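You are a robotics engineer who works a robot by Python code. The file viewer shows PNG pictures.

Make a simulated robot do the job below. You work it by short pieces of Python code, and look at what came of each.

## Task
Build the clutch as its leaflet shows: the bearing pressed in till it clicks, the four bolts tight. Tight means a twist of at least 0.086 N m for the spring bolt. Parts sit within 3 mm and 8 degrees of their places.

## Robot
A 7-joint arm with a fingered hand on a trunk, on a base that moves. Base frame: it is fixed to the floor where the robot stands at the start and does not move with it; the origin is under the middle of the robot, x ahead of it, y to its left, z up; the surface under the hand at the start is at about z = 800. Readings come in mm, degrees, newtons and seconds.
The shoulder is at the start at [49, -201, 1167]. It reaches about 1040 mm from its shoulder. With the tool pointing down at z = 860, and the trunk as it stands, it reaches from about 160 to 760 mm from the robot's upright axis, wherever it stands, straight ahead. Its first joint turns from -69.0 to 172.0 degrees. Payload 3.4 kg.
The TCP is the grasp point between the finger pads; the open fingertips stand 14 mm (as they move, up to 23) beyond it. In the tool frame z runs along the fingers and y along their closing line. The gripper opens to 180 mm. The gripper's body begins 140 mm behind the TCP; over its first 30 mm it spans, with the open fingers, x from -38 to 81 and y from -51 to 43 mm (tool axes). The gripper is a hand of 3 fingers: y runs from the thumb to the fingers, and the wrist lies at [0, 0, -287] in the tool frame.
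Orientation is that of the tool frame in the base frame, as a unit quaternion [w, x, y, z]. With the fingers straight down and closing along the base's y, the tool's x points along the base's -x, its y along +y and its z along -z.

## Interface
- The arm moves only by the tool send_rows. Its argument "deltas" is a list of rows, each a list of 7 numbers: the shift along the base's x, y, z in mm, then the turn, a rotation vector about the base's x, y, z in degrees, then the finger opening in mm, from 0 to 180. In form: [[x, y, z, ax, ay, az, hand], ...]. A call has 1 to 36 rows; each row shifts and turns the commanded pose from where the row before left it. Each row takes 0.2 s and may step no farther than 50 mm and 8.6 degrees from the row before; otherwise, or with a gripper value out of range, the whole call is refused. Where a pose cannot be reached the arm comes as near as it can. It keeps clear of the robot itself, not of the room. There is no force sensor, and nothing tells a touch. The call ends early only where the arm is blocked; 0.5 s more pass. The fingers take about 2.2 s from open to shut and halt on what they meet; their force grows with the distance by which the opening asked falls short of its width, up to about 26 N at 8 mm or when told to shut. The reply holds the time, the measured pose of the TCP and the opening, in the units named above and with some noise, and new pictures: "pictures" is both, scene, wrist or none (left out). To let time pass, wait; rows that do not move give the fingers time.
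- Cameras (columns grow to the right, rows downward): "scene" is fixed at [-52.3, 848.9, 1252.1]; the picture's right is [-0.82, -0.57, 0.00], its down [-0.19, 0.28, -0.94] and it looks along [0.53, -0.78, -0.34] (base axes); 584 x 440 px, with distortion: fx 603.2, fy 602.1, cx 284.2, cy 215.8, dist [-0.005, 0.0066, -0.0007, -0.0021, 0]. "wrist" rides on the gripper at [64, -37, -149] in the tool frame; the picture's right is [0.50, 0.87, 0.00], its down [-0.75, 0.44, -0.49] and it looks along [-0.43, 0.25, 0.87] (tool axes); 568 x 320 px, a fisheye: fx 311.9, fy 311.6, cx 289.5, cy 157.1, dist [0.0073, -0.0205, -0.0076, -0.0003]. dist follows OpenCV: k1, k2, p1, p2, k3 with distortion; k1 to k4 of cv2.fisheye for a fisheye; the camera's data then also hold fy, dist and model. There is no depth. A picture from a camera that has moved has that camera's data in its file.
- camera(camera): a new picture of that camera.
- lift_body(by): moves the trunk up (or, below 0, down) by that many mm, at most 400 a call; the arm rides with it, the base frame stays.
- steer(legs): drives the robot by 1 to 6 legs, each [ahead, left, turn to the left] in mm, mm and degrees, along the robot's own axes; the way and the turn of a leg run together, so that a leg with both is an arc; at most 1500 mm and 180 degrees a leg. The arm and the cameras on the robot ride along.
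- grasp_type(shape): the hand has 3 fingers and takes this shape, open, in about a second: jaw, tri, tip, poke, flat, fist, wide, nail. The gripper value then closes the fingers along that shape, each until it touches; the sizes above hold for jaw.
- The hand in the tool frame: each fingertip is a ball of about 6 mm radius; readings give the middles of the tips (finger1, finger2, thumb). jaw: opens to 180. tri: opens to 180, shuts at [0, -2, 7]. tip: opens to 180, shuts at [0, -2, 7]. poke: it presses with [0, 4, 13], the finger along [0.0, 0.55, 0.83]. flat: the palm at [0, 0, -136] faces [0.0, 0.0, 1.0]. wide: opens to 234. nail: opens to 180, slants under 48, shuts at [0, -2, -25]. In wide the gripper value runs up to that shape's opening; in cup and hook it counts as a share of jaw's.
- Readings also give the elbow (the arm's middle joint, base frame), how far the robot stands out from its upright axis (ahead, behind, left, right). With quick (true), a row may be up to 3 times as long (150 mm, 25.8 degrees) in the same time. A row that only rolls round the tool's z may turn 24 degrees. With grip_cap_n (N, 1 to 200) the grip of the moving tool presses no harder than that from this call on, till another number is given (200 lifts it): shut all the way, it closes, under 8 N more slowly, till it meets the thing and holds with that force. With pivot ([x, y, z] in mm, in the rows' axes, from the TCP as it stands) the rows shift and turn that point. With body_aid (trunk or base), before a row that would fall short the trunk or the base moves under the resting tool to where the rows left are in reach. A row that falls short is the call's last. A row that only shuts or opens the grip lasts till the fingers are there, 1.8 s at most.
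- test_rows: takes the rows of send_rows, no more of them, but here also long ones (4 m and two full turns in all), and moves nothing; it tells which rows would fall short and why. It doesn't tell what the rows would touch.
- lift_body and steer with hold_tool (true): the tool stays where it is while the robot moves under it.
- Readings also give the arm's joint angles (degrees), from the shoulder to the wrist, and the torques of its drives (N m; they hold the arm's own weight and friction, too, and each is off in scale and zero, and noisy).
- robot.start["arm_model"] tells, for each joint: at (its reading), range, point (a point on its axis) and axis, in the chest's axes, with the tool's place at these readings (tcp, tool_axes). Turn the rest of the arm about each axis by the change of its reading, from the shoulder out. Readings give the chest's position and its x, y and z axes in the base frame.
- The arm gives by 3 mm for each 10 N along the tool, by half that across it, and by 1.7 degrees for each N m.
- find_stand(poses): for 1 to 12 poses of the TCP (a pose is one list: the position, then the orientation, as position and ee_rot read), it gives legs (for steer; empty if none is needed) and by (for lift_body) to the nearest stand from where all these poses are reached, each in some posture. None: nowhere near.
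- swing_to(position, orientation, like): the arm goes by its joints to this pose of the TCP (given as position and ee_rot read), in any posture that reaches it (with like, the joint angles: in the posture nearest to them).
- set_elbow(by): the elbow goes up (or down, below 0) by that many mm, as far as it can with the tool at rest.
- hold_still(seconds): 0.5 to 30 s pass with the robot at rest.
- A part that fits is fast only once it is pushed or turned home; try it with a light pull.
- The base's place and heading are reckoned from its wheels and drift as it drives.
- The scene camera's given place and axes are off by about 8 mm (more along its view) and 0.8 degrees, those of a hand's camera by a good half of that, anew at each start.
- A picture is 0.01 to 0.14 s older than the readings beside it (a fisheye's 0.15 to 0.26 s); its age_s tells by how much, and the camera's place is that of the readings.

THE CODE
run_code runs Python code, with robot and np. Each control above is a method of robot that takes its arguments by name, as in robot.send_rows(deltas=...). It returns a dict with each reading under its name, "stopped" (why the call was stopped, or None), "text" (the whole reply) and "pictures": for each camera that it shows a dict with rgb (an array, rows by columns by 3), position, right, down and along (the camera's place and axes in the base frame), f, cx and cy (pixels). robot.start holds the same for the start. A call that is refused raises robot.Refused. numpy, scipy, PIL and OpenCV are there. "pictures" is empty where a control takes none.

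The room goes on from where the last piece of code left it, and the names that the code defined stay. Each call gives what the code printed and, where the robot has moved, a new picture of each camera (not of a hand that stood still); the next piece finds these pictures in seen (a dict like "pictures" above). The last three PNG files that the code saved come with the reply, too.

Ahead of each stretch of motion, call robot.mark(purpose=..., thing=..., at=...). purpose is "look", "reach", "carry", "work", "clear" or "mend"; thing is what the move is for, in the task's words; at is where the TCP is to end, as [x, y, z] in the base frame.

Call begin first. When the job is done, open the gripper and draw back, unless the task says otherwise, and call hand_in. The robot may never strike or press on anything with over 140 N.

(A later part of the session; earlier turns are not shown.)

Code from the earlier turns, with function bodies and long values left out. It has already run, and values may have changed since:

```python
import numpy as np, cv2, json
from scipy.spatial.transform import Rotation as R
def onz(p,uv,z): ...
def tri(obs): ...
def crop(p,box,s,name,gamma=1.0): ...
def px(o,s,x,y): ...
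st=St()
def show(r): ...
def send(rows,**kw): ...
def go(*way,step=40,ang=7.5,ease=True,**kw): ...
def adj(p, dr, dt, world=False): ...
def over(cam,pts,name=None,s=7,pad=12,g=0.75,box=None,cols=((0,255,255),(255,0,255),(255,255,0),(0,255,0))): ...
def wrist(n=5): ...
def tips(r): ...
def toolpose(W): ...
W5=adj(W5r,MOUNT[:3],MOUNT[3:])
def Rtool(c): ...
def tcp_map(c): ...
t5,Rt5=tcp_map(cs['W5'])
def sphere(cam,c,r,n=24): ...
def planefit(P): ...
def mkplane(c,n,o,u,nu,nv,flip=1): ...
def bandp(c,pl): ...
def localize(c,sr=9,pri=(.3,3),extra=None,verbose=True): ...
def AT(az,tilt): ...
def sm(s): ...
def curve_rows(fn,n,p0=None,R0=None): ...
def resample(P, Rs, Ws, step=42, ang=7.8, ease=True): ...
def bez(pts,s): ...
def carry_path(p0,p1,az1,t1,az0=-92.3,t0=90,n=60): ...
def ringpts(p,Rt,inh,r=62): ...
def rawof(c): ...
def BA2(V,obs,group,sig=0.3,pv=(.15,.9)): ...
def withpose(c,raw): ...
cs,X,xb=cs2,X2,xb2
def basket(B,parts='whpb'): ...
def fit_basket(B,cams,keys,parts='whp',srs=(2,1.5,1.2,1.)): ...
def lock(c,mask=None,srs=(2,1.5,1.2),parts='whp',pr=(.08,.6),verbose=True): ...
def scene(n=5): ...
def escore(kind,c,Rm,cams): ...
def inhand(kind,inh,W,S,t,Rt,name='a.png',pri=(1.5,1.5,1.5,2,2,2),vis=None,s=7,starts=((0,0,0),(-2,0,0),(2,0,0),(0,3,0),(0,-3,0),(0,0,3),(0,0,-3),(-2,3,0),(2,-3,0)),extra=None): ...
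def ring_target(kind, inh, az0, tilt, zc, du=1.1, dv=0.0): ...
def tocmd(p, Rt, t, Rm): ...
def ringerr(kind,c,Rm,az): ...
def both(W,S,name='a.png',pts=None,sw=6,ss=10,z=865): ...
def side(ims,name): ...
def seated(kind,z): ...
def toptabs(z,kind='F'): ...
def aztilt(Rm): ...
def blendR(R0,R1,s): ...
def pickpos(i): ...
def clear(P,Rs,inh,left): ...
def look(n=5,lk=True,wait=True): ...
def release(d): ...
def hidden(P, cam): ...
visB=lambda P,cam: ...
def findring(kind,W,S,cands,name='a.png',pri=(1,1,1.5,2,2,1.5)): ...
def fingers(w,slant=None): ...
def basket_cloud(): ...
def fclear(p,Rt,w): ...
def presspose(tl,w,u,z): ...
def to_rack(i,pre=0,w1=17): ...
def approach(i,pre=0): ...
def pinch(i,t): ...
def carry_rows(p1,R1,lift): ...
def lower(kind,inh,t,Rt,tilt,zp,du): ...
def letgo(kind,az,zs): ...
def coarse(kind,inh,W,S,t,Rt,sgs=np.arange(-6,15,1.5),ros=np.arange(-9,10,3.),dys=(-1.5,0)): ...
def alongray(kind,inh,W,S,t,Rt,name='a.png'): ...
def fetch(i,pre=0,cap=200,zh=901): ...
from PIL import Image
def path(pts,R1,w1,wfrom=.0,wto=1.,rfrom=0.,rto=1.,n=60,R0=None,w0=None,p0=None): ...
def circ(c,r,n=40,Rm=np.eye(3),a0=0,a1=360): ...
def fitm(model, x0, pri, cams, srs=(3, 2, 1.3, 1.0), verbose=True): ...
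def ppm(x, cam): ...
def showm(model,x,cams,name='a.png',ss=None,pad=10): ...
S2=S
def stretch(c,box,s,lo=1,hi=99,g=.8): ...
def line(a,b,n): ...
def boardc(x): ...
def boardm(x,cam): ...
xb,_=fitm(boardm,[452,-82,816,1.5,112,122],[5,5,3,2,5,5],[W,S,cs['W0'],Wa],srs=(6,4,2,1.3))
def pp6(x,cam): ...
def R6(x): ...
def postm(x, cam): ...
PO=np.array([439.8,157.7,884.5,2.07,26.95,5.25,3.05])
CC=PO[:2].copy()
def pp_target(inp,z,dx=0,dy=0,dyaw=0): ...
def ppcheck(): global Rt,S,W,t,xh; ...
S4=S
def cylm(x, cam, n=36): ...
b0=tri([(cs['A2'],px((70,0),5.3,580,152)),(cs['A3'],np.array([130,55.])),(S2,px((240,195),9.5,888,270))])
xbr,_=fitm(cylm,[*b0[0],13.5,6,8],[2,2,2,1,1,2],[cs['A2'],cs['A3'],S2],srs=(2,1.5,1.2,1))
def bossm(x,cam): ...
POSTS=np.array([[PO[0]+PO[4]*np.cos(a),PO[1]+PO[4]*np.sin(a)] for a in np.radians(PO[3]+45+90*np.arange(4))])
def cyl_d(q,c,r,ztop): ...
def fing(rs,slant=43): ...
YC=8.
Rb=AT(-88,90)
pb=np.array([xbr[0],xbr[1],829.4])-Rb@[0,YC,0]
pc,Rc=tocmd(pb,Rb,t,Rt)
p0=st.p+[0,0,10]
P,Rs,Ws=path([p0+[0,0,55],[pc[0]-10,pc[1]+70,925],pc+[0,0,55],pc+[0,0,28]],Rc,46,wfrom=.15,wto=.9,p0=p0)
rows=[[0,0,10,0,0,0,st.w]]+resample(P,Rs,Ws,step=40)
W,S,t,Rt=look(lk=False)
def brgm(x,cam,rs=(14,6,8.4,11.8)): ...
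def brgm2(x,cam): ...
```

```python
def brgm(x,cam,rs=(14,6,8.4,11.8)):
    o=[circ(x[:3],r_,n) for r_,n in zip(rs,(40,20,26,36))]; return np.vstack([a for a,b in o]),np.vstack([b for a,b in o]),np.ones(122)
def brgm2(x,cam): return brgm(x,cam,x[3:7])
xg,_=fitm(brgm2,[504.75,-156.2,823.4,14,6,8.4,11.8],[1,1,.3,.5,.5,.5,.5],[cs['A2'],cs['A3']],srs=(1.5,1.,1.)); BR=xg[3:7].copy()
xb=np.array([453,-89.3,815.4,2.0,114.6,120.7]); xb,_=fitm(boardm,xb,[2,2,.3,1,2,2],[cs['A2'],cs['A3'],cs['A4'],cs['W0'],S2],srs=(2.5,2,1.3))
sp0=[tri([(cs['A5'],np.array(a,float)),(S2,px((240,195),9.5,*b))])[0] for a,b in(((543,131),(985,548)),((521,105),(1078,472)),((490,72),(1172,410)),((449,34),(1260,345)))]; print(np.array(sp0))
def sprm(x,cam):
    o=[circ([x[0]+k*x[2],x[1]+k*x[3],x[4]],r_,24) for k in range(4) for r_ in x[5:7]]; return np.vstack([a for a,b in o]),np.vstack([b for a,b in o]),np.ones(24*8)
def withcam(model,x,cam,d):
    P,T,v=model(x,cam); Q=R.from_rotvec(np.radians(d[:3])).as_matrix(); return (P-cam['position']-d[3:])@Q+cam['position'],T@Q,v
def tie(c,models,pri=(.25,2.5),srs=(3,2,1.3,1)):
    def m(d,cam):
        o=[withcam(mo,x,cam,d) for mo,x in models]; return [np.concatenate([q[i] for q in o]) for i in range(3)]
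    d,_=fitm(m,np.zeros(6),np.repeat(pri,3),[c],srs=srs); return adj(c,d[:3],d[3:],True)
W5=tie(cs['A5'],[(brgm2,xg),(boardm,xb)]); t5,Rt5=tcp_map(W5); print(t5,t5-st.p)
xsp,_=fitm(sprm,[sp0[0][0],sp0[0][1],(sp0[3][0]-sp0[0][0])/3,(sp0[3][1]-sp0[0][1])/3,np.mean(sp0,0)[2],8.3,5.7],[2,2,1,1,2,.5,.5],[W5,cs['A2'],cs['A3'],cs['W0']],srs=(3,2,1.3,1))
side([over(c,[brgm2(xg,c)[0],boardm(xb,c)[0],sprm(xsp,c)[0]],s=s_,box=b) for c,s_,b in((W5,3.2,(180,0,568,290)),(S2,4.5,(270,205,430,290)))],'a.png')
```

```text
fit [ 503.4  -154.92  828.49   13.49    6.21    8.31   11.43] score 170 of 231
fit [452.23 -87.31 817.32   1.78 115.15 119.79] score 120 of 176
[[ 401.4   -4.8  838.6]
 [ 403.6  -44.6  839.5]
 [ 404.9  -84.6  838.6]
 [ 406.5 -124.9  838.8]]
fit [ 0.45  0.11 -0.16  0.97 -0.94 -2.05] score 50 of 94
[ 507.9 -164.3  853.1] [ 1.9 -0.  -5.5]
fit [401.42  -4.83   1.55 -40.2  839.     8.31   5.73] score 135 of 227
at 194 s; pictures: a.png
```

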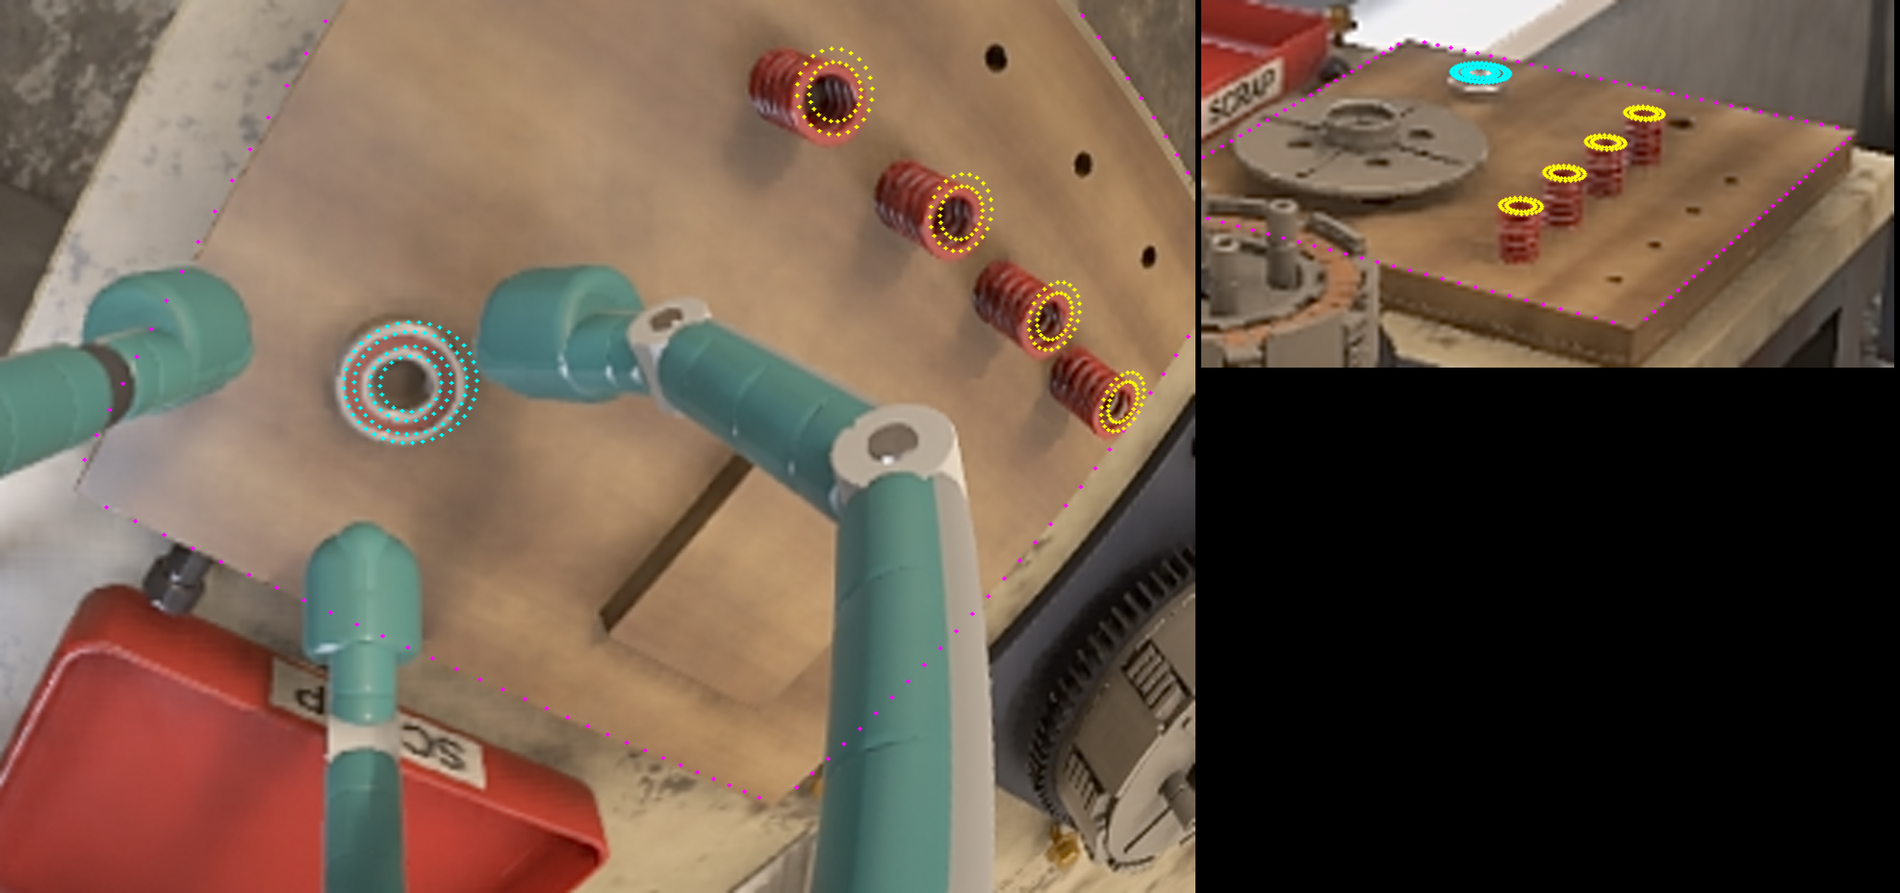

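```python
def brad(c,z=823.5,g=None):
    g=onz(c,np.array([g],float),z)[0]
    x,_=fitm(brgm2,[g[0],g[1],z,13.9,6.2,8.5,11.7],[2,2,.001,.7,.7,.7,.7],[c],srs=(1.5,1.2,1.,1.)); return x
for k,g in(('W0',px((0,0),3.4,663,87)),('A2',px((70,0),5.3,580,152)),('A3',(129.8,55.3)),('A5',(310,124))):
    print(k,cs[k]['position']); brad(cs[k],g=g)
Wr=wrist(8); print(tcp_map(Wr)[0],st.last['position']); Wz=adj(Wr,np.zeros(3),np.array([0,0,-3.7]),True); x=brad(Wz,g=(310,124))
S=scene(16)
print(onz(S2,px((240,195),9.5,888,270)[None],823.5))
def tipm(t,Rt,w): return np.array([f[0] for f in fingers(w)])@Rt.T+t
tz,Rz=tcp_map(Wz)
side([over(S,[tipm(tz,Rz,46),tipm(tz,Rz,46)-[0,0,7],brgm2(x,S)[0][:40]],s=14,box=(295,190,362,235)),over(S4,[tipm(*tcp_map(cs['A4']),116),tipm(*tcp_map(cs['A4']),116)-[0,0,7]],s=9,box=(210,240,310,295))],'a.png')
```

```text
W0 [ 402.7  -56.5 1271.9]
fit [ 505.07 -156.06  823.5    14.1     5.9     8.74   11.38] score 112 of 121
A2 [ 434.4  -83.6 1096.5]
fit [ 504.69 -156.22  823.5    13.73    6.31    8.58   11.6 ] score 110 of 122
A3 [436.2 -91.5 988.2]
fit [ 505.64 -157.01  823.5    13.51    6.54    8.43   11.84] score 77 of 104
A5 [ 442.1 -210.1 1006.7]
fit [ 506.42 -154.6   823.5    13.54    6.36    8.39   11.68] score 89 of 118
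[ 508.7 -164.1  856.3] [506.7, -166.8, 861.5]
fit [ 507.25 -155.04  823.5    13.37    6.28    8.29   11.53] score 89 of 118
[[ 506.7 -157.1  823.5]]
at 194 s; pictures: a.png
```

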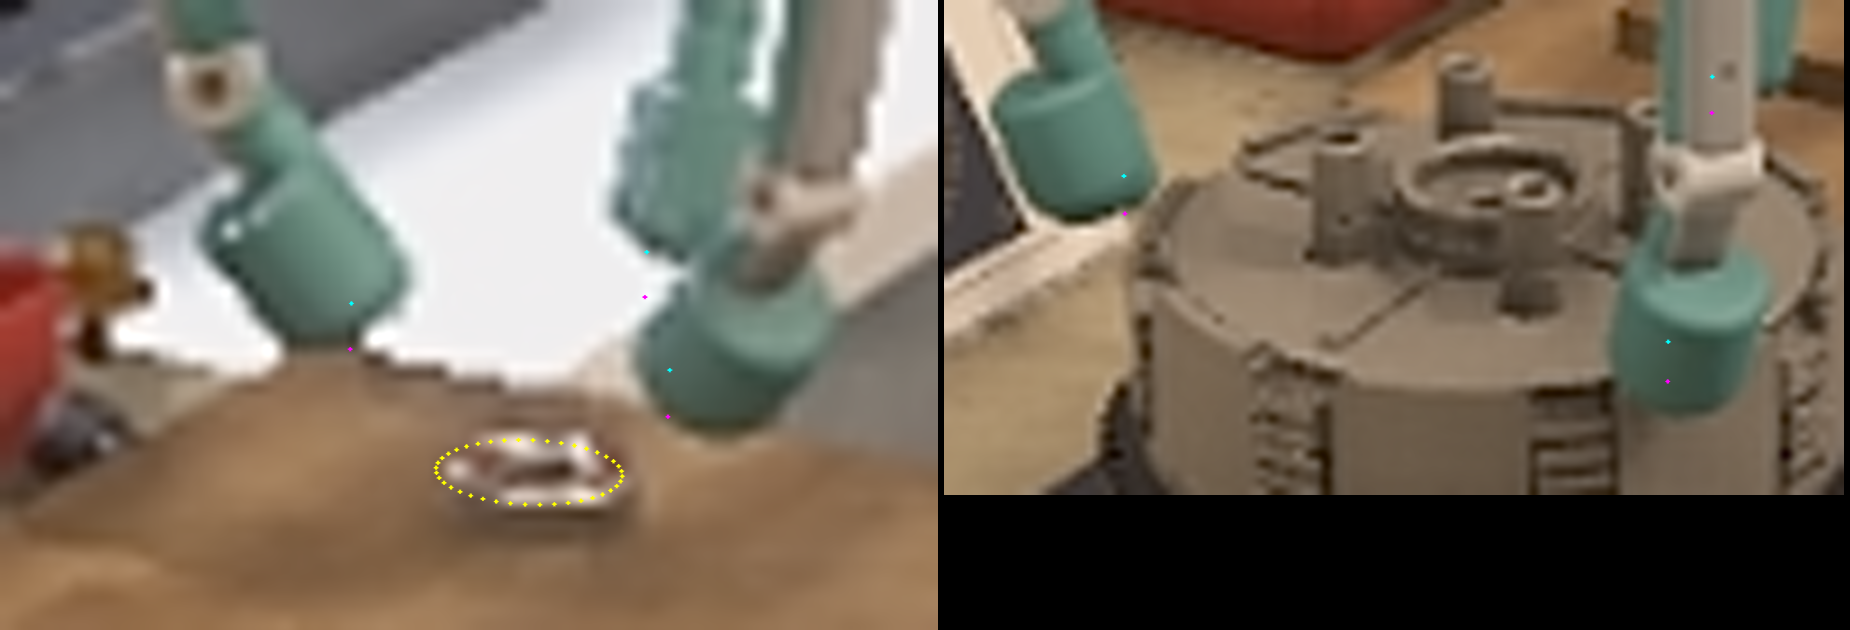

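```python
r=go((st.p+[0,2.2,-27.6],Rb@R.from_rotvec([0,0,0]).as_matrix() if False else st.R,42),step=14)
r=robot.hold_still(seconds=.5); show(r); print(r['fingertips'])
W=wrist(8); S=scene(10); t,Rt=tcp_map(W)
def brg_in(W,t,Rt,g,S=None):
    # bearing's top centre in the tool frame, from its known rings in the wrist picture
    def m(x,cam):
        P,T,v=brgm(np.zeros(3),cam,BR); Q=Rt@np.diag([-1,1,-1.])@R.from_rotvec(np.radians([x[3],x[4],0])).as_matrix(); return P@Q.T+t+Rt@x[:3],T@Q.T,v
    x,_=fitm(m,[*g,0,0],[2,2,2,.7,.7],[W],srs=(3,2,1.3,1.,1.)); return x,m
BR=np.array([13.6,6.4,8.45,11.75])
xi,m=brg_in(W,t,Rt,[0,8,5.5])
side([over(W,[m(xi,W)[0]],s=7,box=(215,80,385,210)),crop(S,(300,200,362,240),11,None,.8)],'a.png')
```

```text
t 194.9 pos [506.3, -164.3, 835.0] dp [ 0.3 -2.2  4. ] dR [ 0.3  0.  -0.4] w 40.0 q [ 95.  52. -95. 106.  87. -84. -39.]  
t 195.4 pos [506.7, -164.3, 835.0] dp [ 0.7 -2.2  4. ] dR [ 0.3  0.  -0.4] w 42.3 q [ 95.  52. -95. 105.  87. -84. -39.]  
[[21.5, 11.9, 7.1], [-23.6, 14.4, 6.8], [0.5, -28.0, 7.2]]
fit [ 0.37  8.    5.91 -0.11  0.41] score 81 of 117
at 195 s; pictures: scene, wrist, a.png
```

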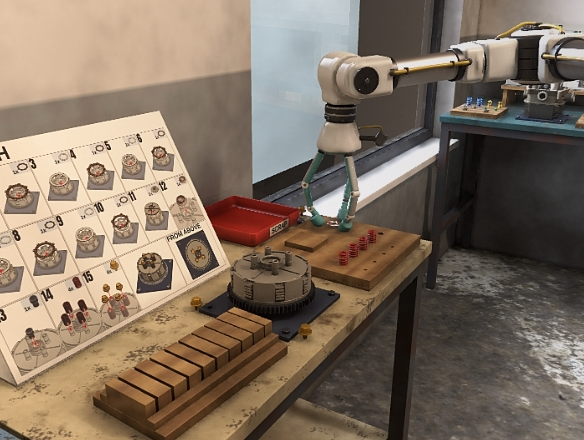

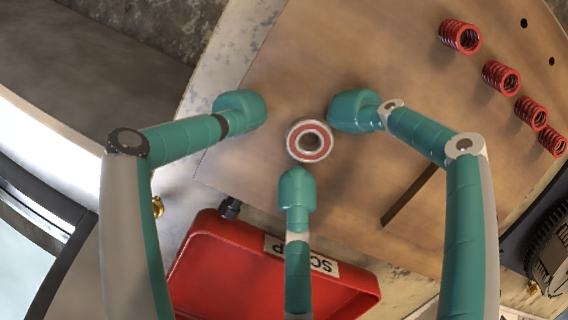

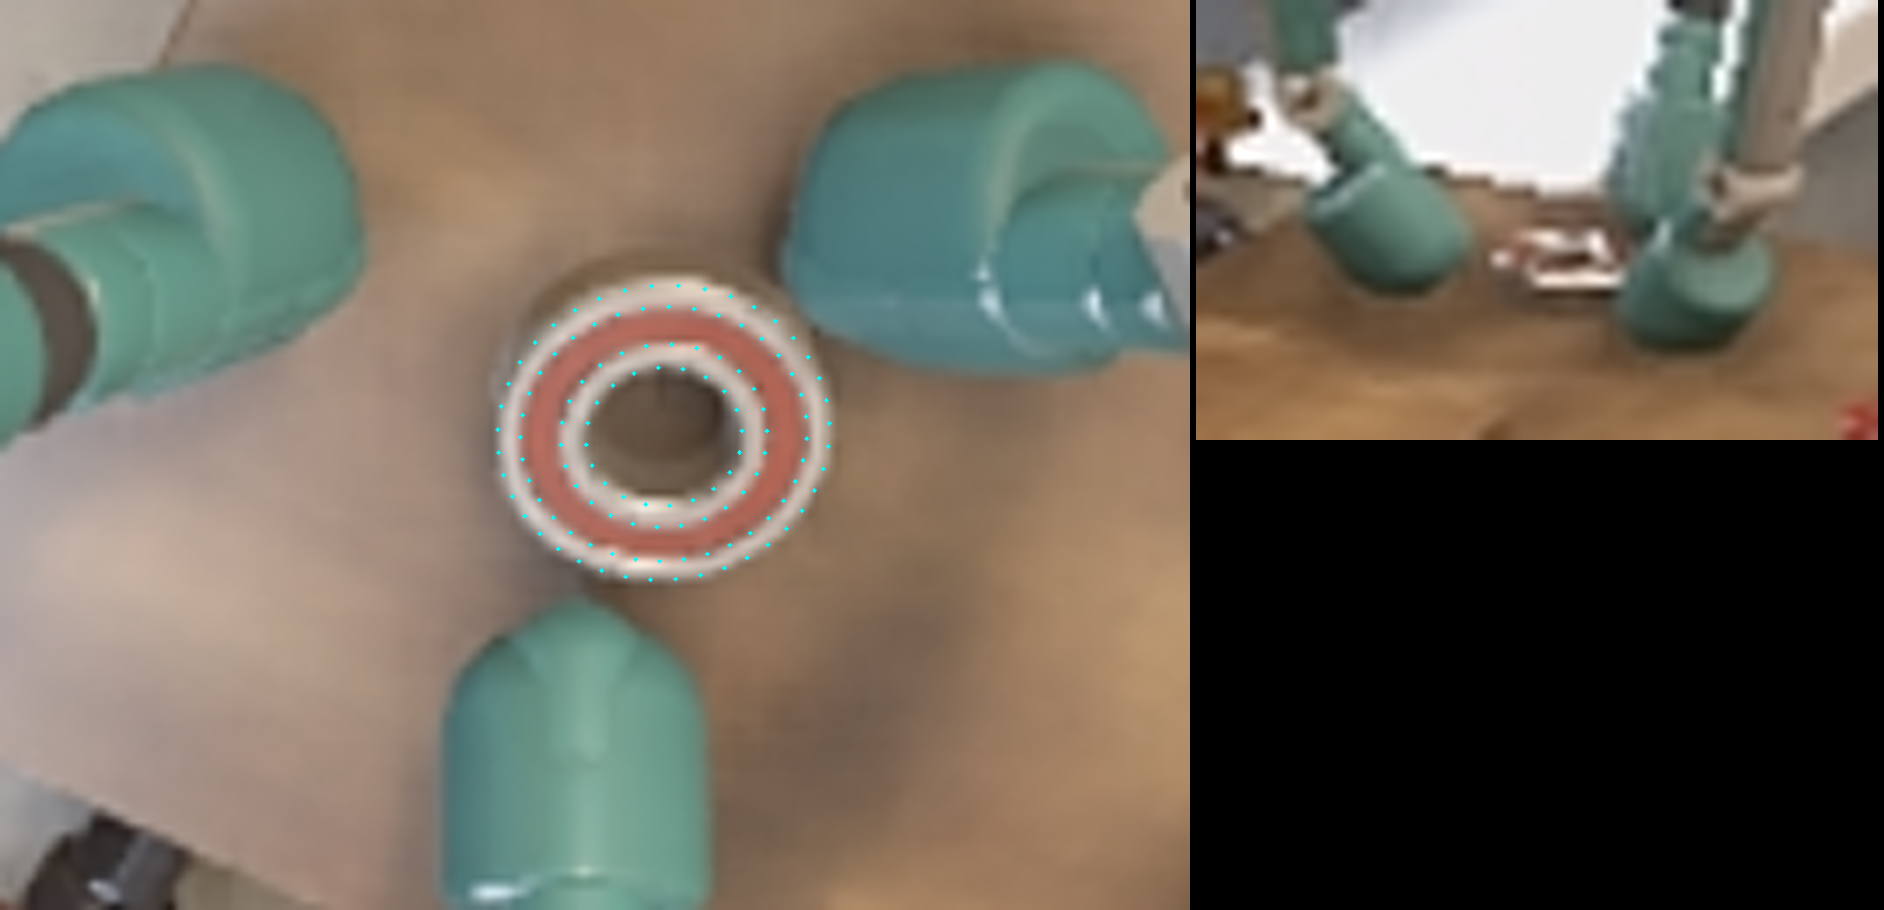

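```python
cs['A6']=W
r=send([[0,0,.3,0,0,0,36],[0,0,0,0,0,0,0],[0,0,0,0,0,0,0],[0,0,0,0,0,0,0]],grip_cap_n=8); print(r['fingertips'])
r=robot.hold_still(seconds=.5); show(r); print(r['fingertips'])
W=wrist(8); S=scene(10); t,Rt=tcp_map(W)
xi,m=brg_in(W,t,Rt,[0,5,5.5])
side([over(W,[m(xi,W)[0]],s=7,box=(215,80,385,210)),crop(S,(300,200,362,240),11,None,.8)],'a.png')
```

```text
t 196.8 pos [504.8, -164.1, 833.3] dp [-1.2 -2.   2. ] dR [ 0.3  0.  -0.4] w 31.5 q [ 95.  52. -95. 106.  87. -84. -39.]  
[[16.8, 7.4, 5.9], [-17.9, 8.0, 6.1], [-0.5, -16.1, 5.5]]
t 197.3 pos [504.7, -164.1, 833.4] dp [-1.3 -2.   2.1] dR [ 0.3  0.  -0.4] w 31.4 q [ 95.  52. -95. 106.  87. -84. -39.]  
[[16.8, 7.4, 5.9], [-17.9, 8.0, 6.1], [-0.5, -16.1, 5.5]]
fit [ 0.32  3.97  4.34 -0.01  0.08] score 28 of 52
at 197 s; pictures: scene, wrist, a.png
```

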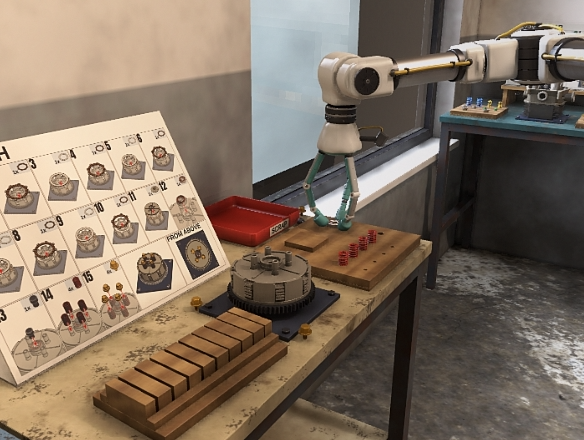

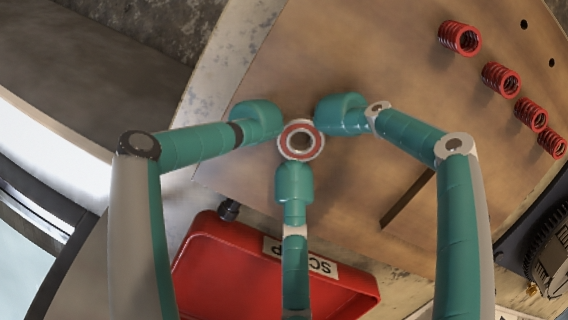

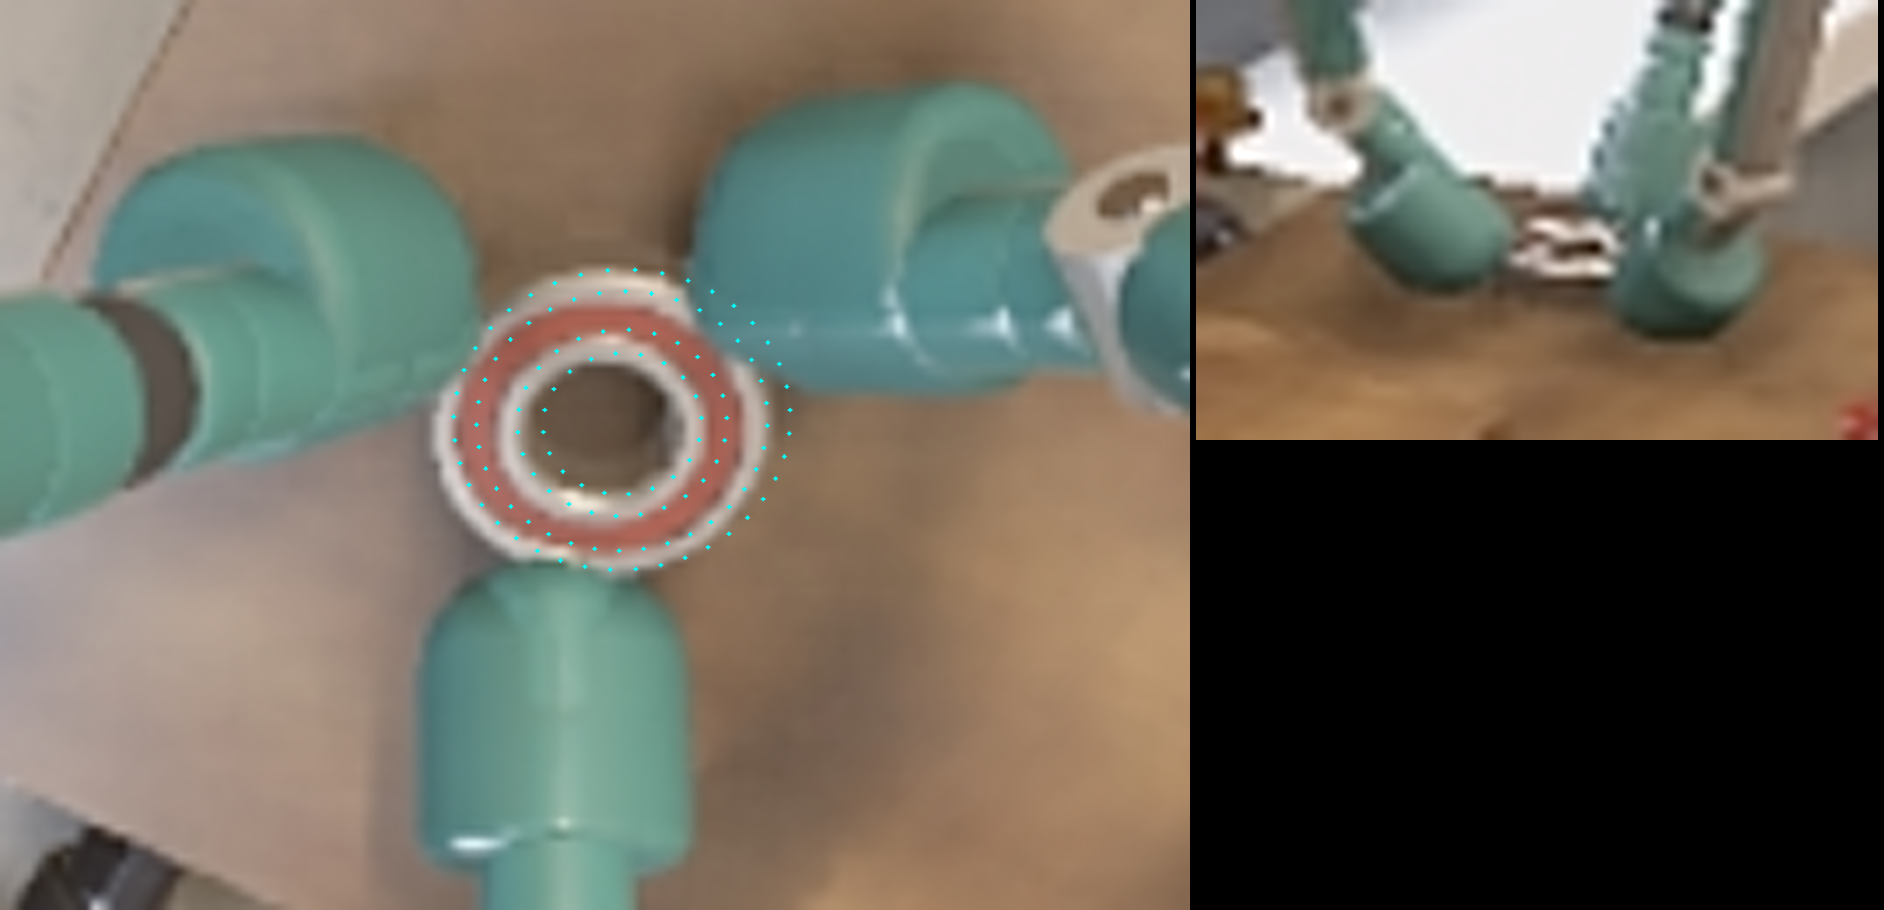

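```python
def brg_in(W,t,Rt,gs,S=None,pt=3,pz=1.5):
    def m(x,cam):
        P,T,v=brgm(np.zeros(3),cam,BR); Q=Rt@np.diag([-1,1,-1.])@R.from_rotvec(np.radians([x[3],x[4],0])).as_matrix()
        if cam['model']!='fisheye': v=v*(np.arange(len(v))<40)*.0
        return P@Q.T+t+Rt@x[:3],T@Q.T,v
    x,sco=max((fitm(m,[*g,0,0][:5],[1.5,1.5,pz,pt,pt],[W],srs=(1.5,1.2,1.,1.),verbose=False) for g in gs),key=lambda o:o[1]); print('bearing in tool',np.round(x,2).tolist(),round(sco)); return x,m
xi,m=brg_in(W,t,Rt,[[a,b,4] for a in(-.5,.5) for b in(1.5,2.5)])
xi2,m=brg_in(W,t,Rt,[[xi[0],xi[1],xi[2],a,b] for a in(-5,0,5) for b in(-5,0,5)],pt=10)
tips=np.array(st.last['fingertips'])
def fing2(tips,slant=43):
    out=[]
    for a,b in zip((30,150,270),tips):
        e=np.array([np.cos(np.radians(a)),np.sin(np.radians(a)),0]); sl=np.radians(slant); out.append(np.array([b+s_*(e*np.sin(sl)-np.array([0,0,np.cos(sl)])) for s_ in np.arange(0,38,.5)]))
    return out
for ztop in(886,884,882,881):
    Rt_=AT(-88,90); p=np.array([440.1,158.2,ztop])-Rt_@xi[:3]
    print(ztop,[round(float(min(cyl_d(f@Rt_.T+p,c,5.1,884.5).min() for c in POSTS)-6),1) for f in fing2(tips)],[round(float(cyl_d(f@Rt_.T+p,(440.1,158.2),17,875).min()-6),1) for f in fing2(tips)])
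side([over(W,[m(xi2,W)[0]],s=11,box=(255,100,345,180)),stretch(S,(318,212,348,234),28)],'a.png')
```

```text
bearing in tool [-1.39, 2.95, 4.78, -0.7, 0.98] 67
bearing in tool [-1.46, 3.01, 4.94, -0.68, 0.93] 67
886 [2.4, 1.7, 7.4] [4.0, 3.7, 4.5]
884 [1.7, 1.0, 7.4] [2.1, 1.7, 2.5]
882 [1.1, 0.3, 7.4] [0.1, -0.3, 0.6]
881 [0.9, 0.1, 7.4] [-0.8, -1.3, -0.3]
at 197 s; pictures: a.png
```

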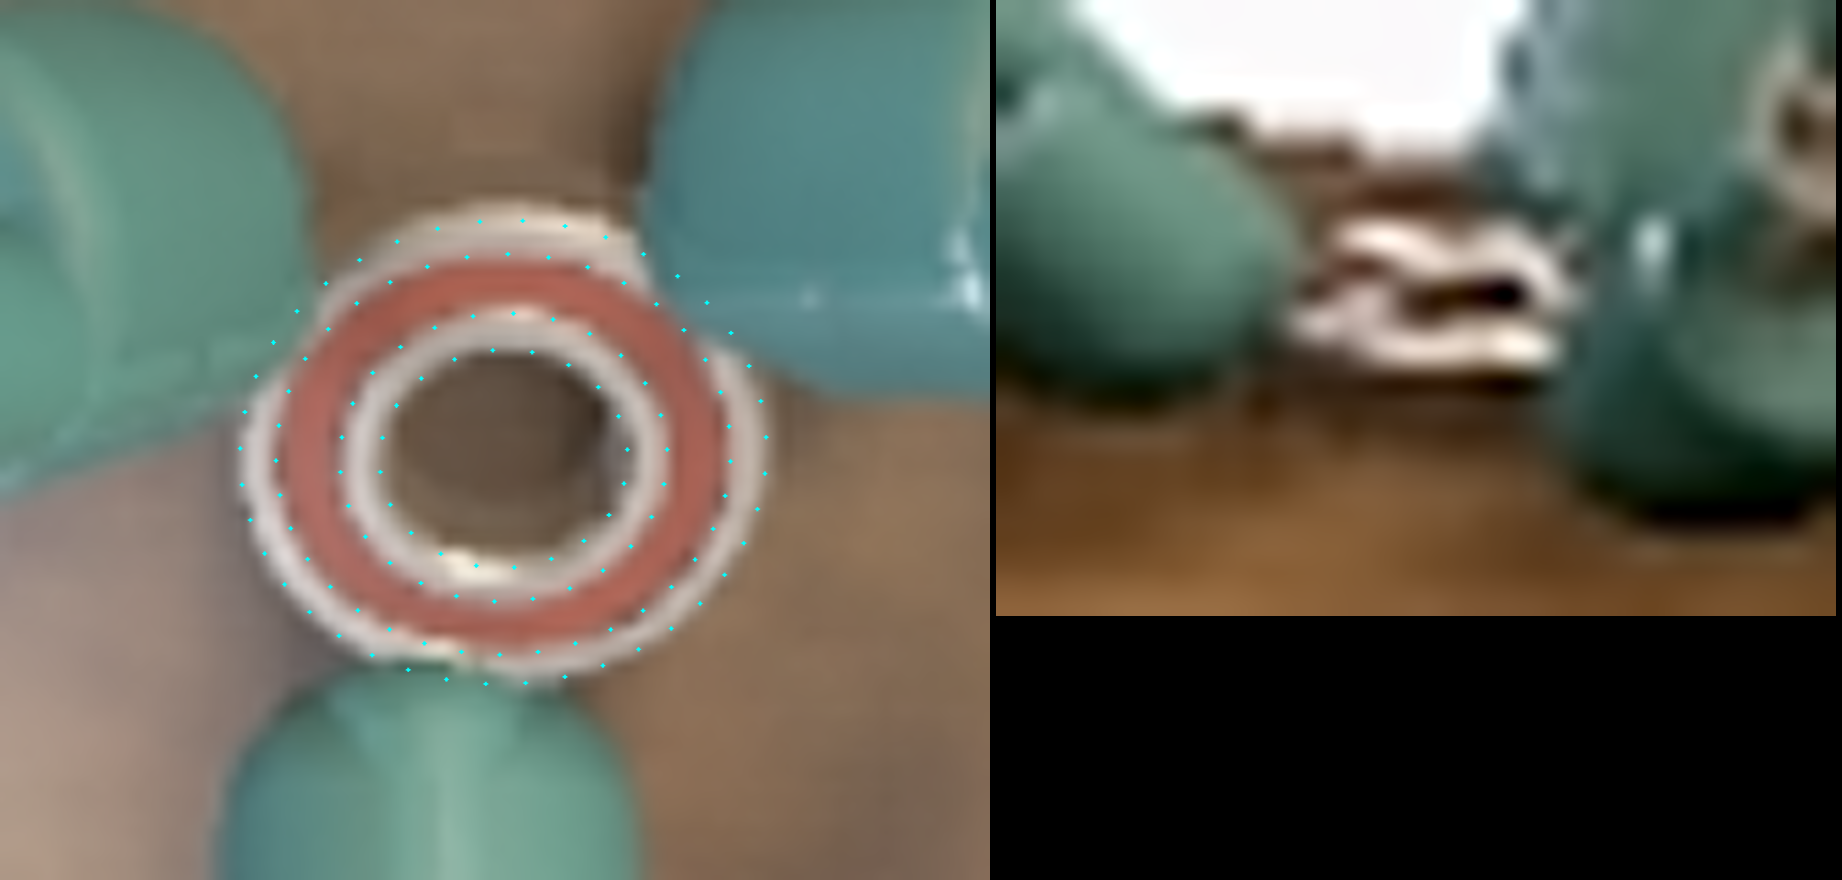

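```python
OB=np.array([-.7,-.3,-1.4])   # map minus command near the basket, hand down
BO=np.array([440.1,158.2,875.])
pc=np.array([*BO[:2],892.])-Rb@xi[:3]-OB
robot.mark(purpose='carry',thing='bearing',at=list(map(float,pc-[0,0,10])))
p0=st.p+[0,0,8]
P,Rs,Ws=path([p0+[0,0,90],[pc[0]+25,pc[1]-100,945],pc+[0,0,45],pc],st.R,0,p0=p0)
rows=[[0,0,3,0,0,0,0],[0,0,5,0,0,0,0]]+resample(P,Rs,Ws,step=36); print(len(rows),robot.test_rows(deltas=rows)['text'][:30])
r=send(rows); print(r['fingertips'])
def bcheck(gs=None,s=8):
    global W,S,t,Rt,xi
    W,S,t,Rt=look(lk=False)
    xi,m=brg_in(W,t,Rt,gs or [xi[:3]],pz=.5); c=t+Rt@xi[:3]; print('bearing top',np.round(c,2).tolist(),'off boss',np.round(c[:2]-BO[:2],2).tolist())
    side([over(cm,[m(xi,cm)[0][:40],bossm([*BO,16.9,14.5],cm)[0],postm(PO,cm)[0]],s=s_,box=b) for cm,s_,b in((W,s,(235,75,365,200)),(S,13,(238,232,302,285)))],'a.png')
bcheck()
```

```text
14 every row is in reach
fingerti
t 200.7 pos [438.0, 153.2, 900.0] dp [-1.5 -2.3  1.8] dR [ 0.1  0.4 -0.5] w 0.0 q [101.  19. -92. 107.  94. -88.  -4.]  
[[4.1, 2.5, 7.6], [-3.7, 2.8, 6.9], [0.3, -4.5, 6.5]]
t 201.2 pos [439.6, 154.2, 899.3] dp [ 0.1 -1.3  1.1] dR [ 0.1  0.4 -0.5] w 0.0 q [101.  19. -92. 107.  94. -88.  -4.]  
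loc 31 [ 0.  -0.   0.1 -2.6 -1.8 -0.3] med 0.08
tcp map [438.8 154.7 896.4] minus cmd [-0.7 -0.8 -1.8] rot [ 0.1  0.3 -0.3]
bearing in tool [-1.39, 2.95, 4.78, 0.0, 0.0] 0
bearing top [440.1, 157.71, 891.59] off boss [0.0, -0.49]
at 201 s; pictures: scene, wrist, a.png
```

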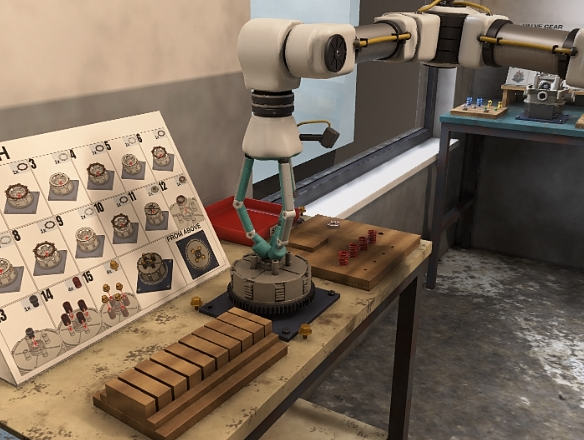

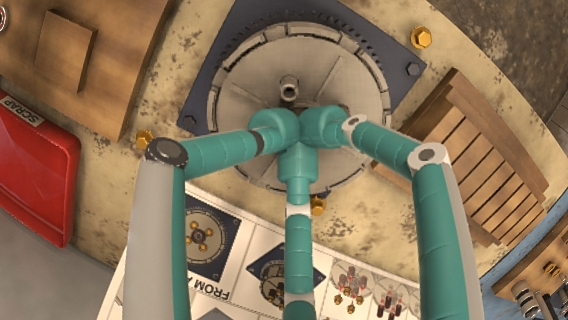

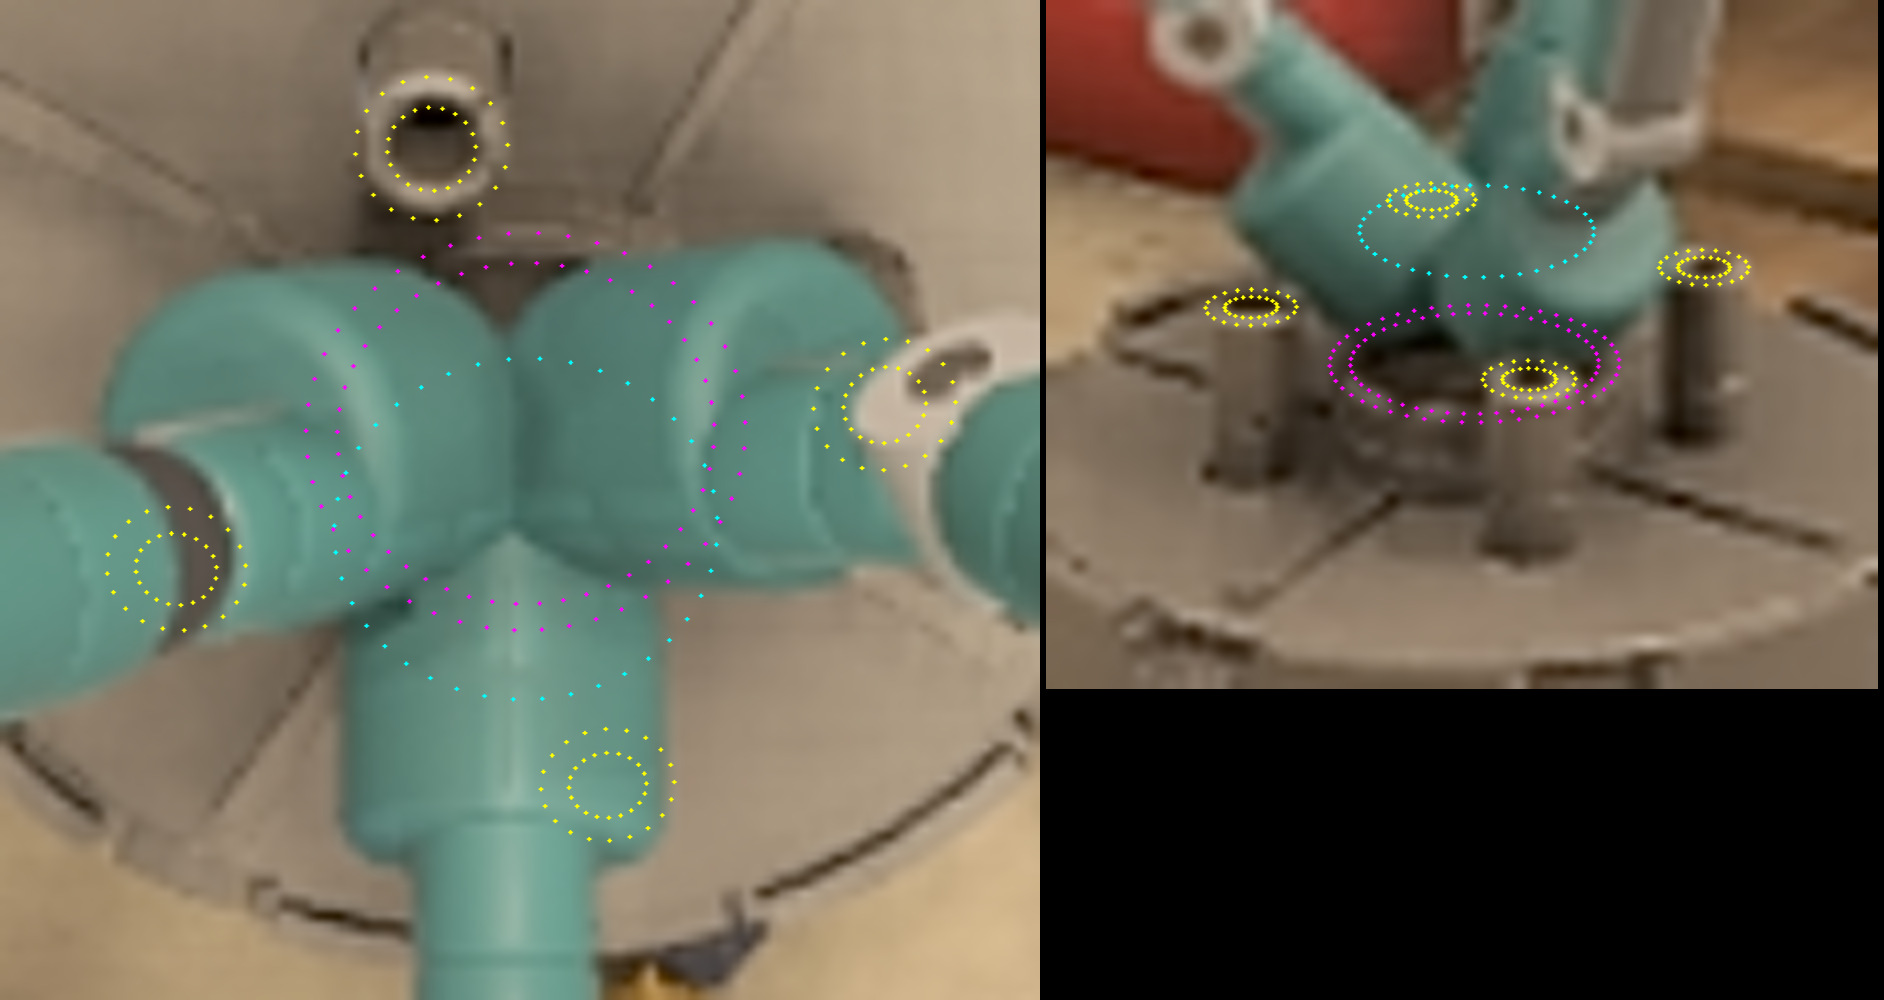

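```python
S=scene(16)
def patchshift(A,B,box,sr=6):
    a=cv2.cvtColor(A['rgb'].astype(np.float32),cv2.COLOR_RGB2GRAY); b=cv2.cvtColor(B['rgb'].astype(np.float32),cv2.COLOR_RGB2GRAY); x0,y0,x1,y1=box
    m=cv2.matchTemplate(b[y0-sr:y1+sr,x0-sr:x1+sr],a[y0:y1,x0:x1],cv2.TM_CCOEFF_NORMED); j,i=np.unravel_index(m.argmax(),m.shape)
    if not(0<i<2*sr and 0<j<2*sr): return np.array([i-sr,j-sr]),m[j,i]
    return np.array([i-sr+.5*(m[j,i-1]-m[j,i+1])/(m[j,i-1]-2*m[j,i]+m[j,i+1]),j-sr+.5*(m[j-1,i]-m[j+1,i])/(m[j-1,i]-2*m[j,i]+m[j+1,i])]),m[j,i]
e,q=patchshift(S2,S,(324,218,343,229)); u0=px((240,195),9.5,888,270); dB=(onz(S,(u0+e)[None],823.5)-onz(S,u0[None],823.5))[0]; print(e,q,dB)
side([stretch(S2,(316,212,350,236),26),stretch(S,(316,212,350,236),26)],'a.png')
pg=np.array([506.0,-162.1,831.0])   # commanded grasp pose of the first try
print('first try cmd',pg)
```

```text
[-0.7 -0. ] 0.76832384 [1.3 0.6 0. ]
first try cmd [ 506.  -162.1  831. ]
at 201 s; pictures: a.png
```

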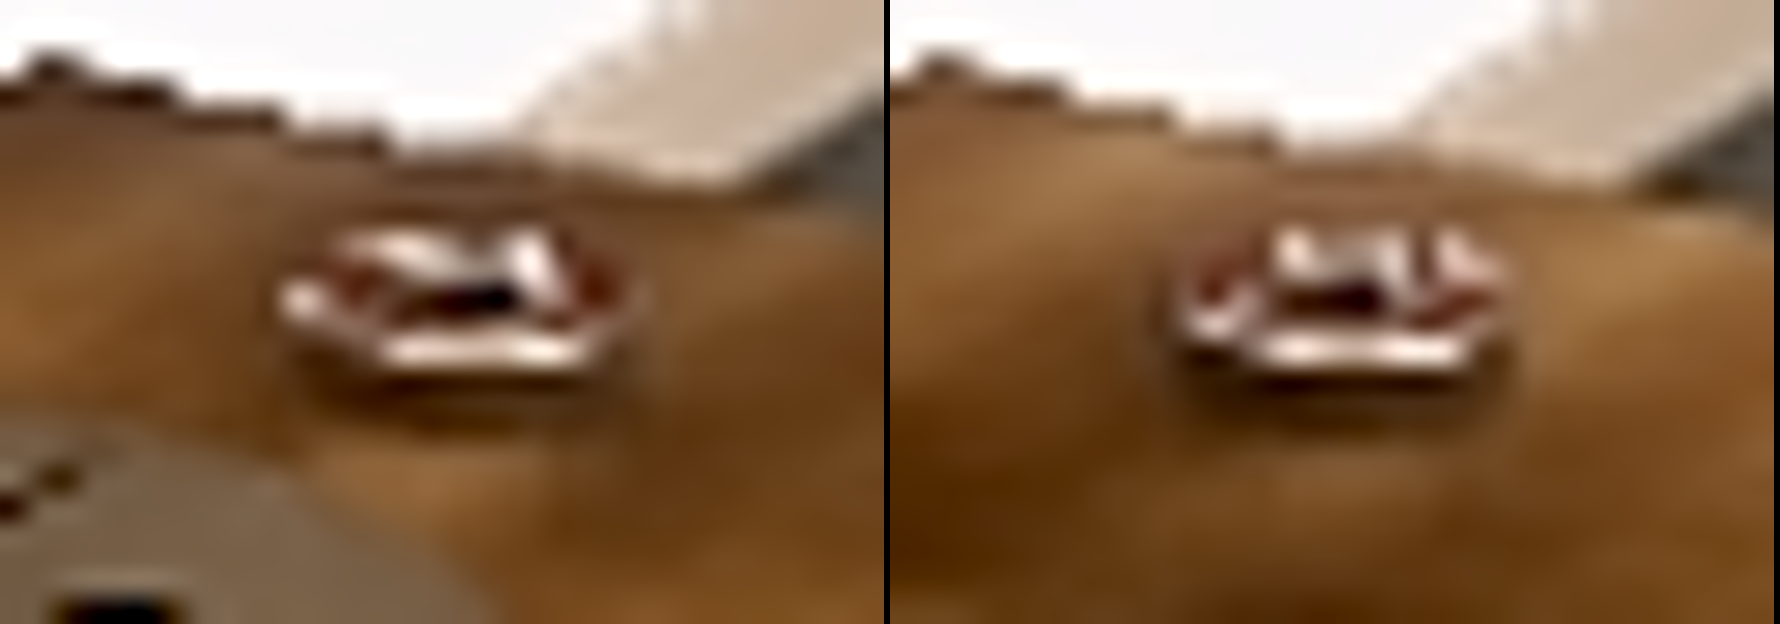

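```python
pg2=pg+[1.3,.6,0]
robot.mark(purpose='mend',thing='bearing',at=list(map(float,pg2-[0,0,2.5])))
P,Rs,Ws=path([st.p+[0,0,40],[pg2[0]-15,pg2[1]+90,925],pg2+[0,0,55],pg2+[0,0,12]],st.R,43,wfrom=.1,wto=.6)
rows=resample(P,Rs,Ws,step=42); r=send(rows)
r=robot.hold_still(seconds=.5); show(r); print(r['fingertips'])
W=wrist(8); S=scene(10); t,Rt=tcp_map(W); Wh=W; Sh=S; print(t-st.p)
xi,m=brg_in(W,t,Rt,[[a,b,18] for a in(-2,0,2) for b in(6,8,10)],pz=3,pt=.5)
side([over(W,[m(xi,W)[0]],s=7,box=(215,80,385,210)),crop(S,(300,195,362,240),11,None,.8)],'a.png')
```

```text
t 203.7 pos [506.3, -164.0, 846.7] dp [-1.  -2.5  3.7] dR [ 0.2  0.4 -0.5] w 42.6 q [ 97.  52. -96. 106.  89. -85. -38.]  
t 204.2 pos [506.6, -164.1, 846.2] dp [-0.7 -2.6  3.2] dR [ 0.1  0.4 -0.5] w 42.6 q [ 97.  52. -96. 106.  89. -85. -38.]  
[[23.5, 13.9, 7.6], [-24.4, 14.7, 6.4], [0.1, -28.2, 6.5]]
[-0.2  1.1 -2.8]
bearing in tool [-1.81, 7.93, 18.44, 0.09, 0.06] 89
at 204 s; pictures: scene, wrist, a.png
```

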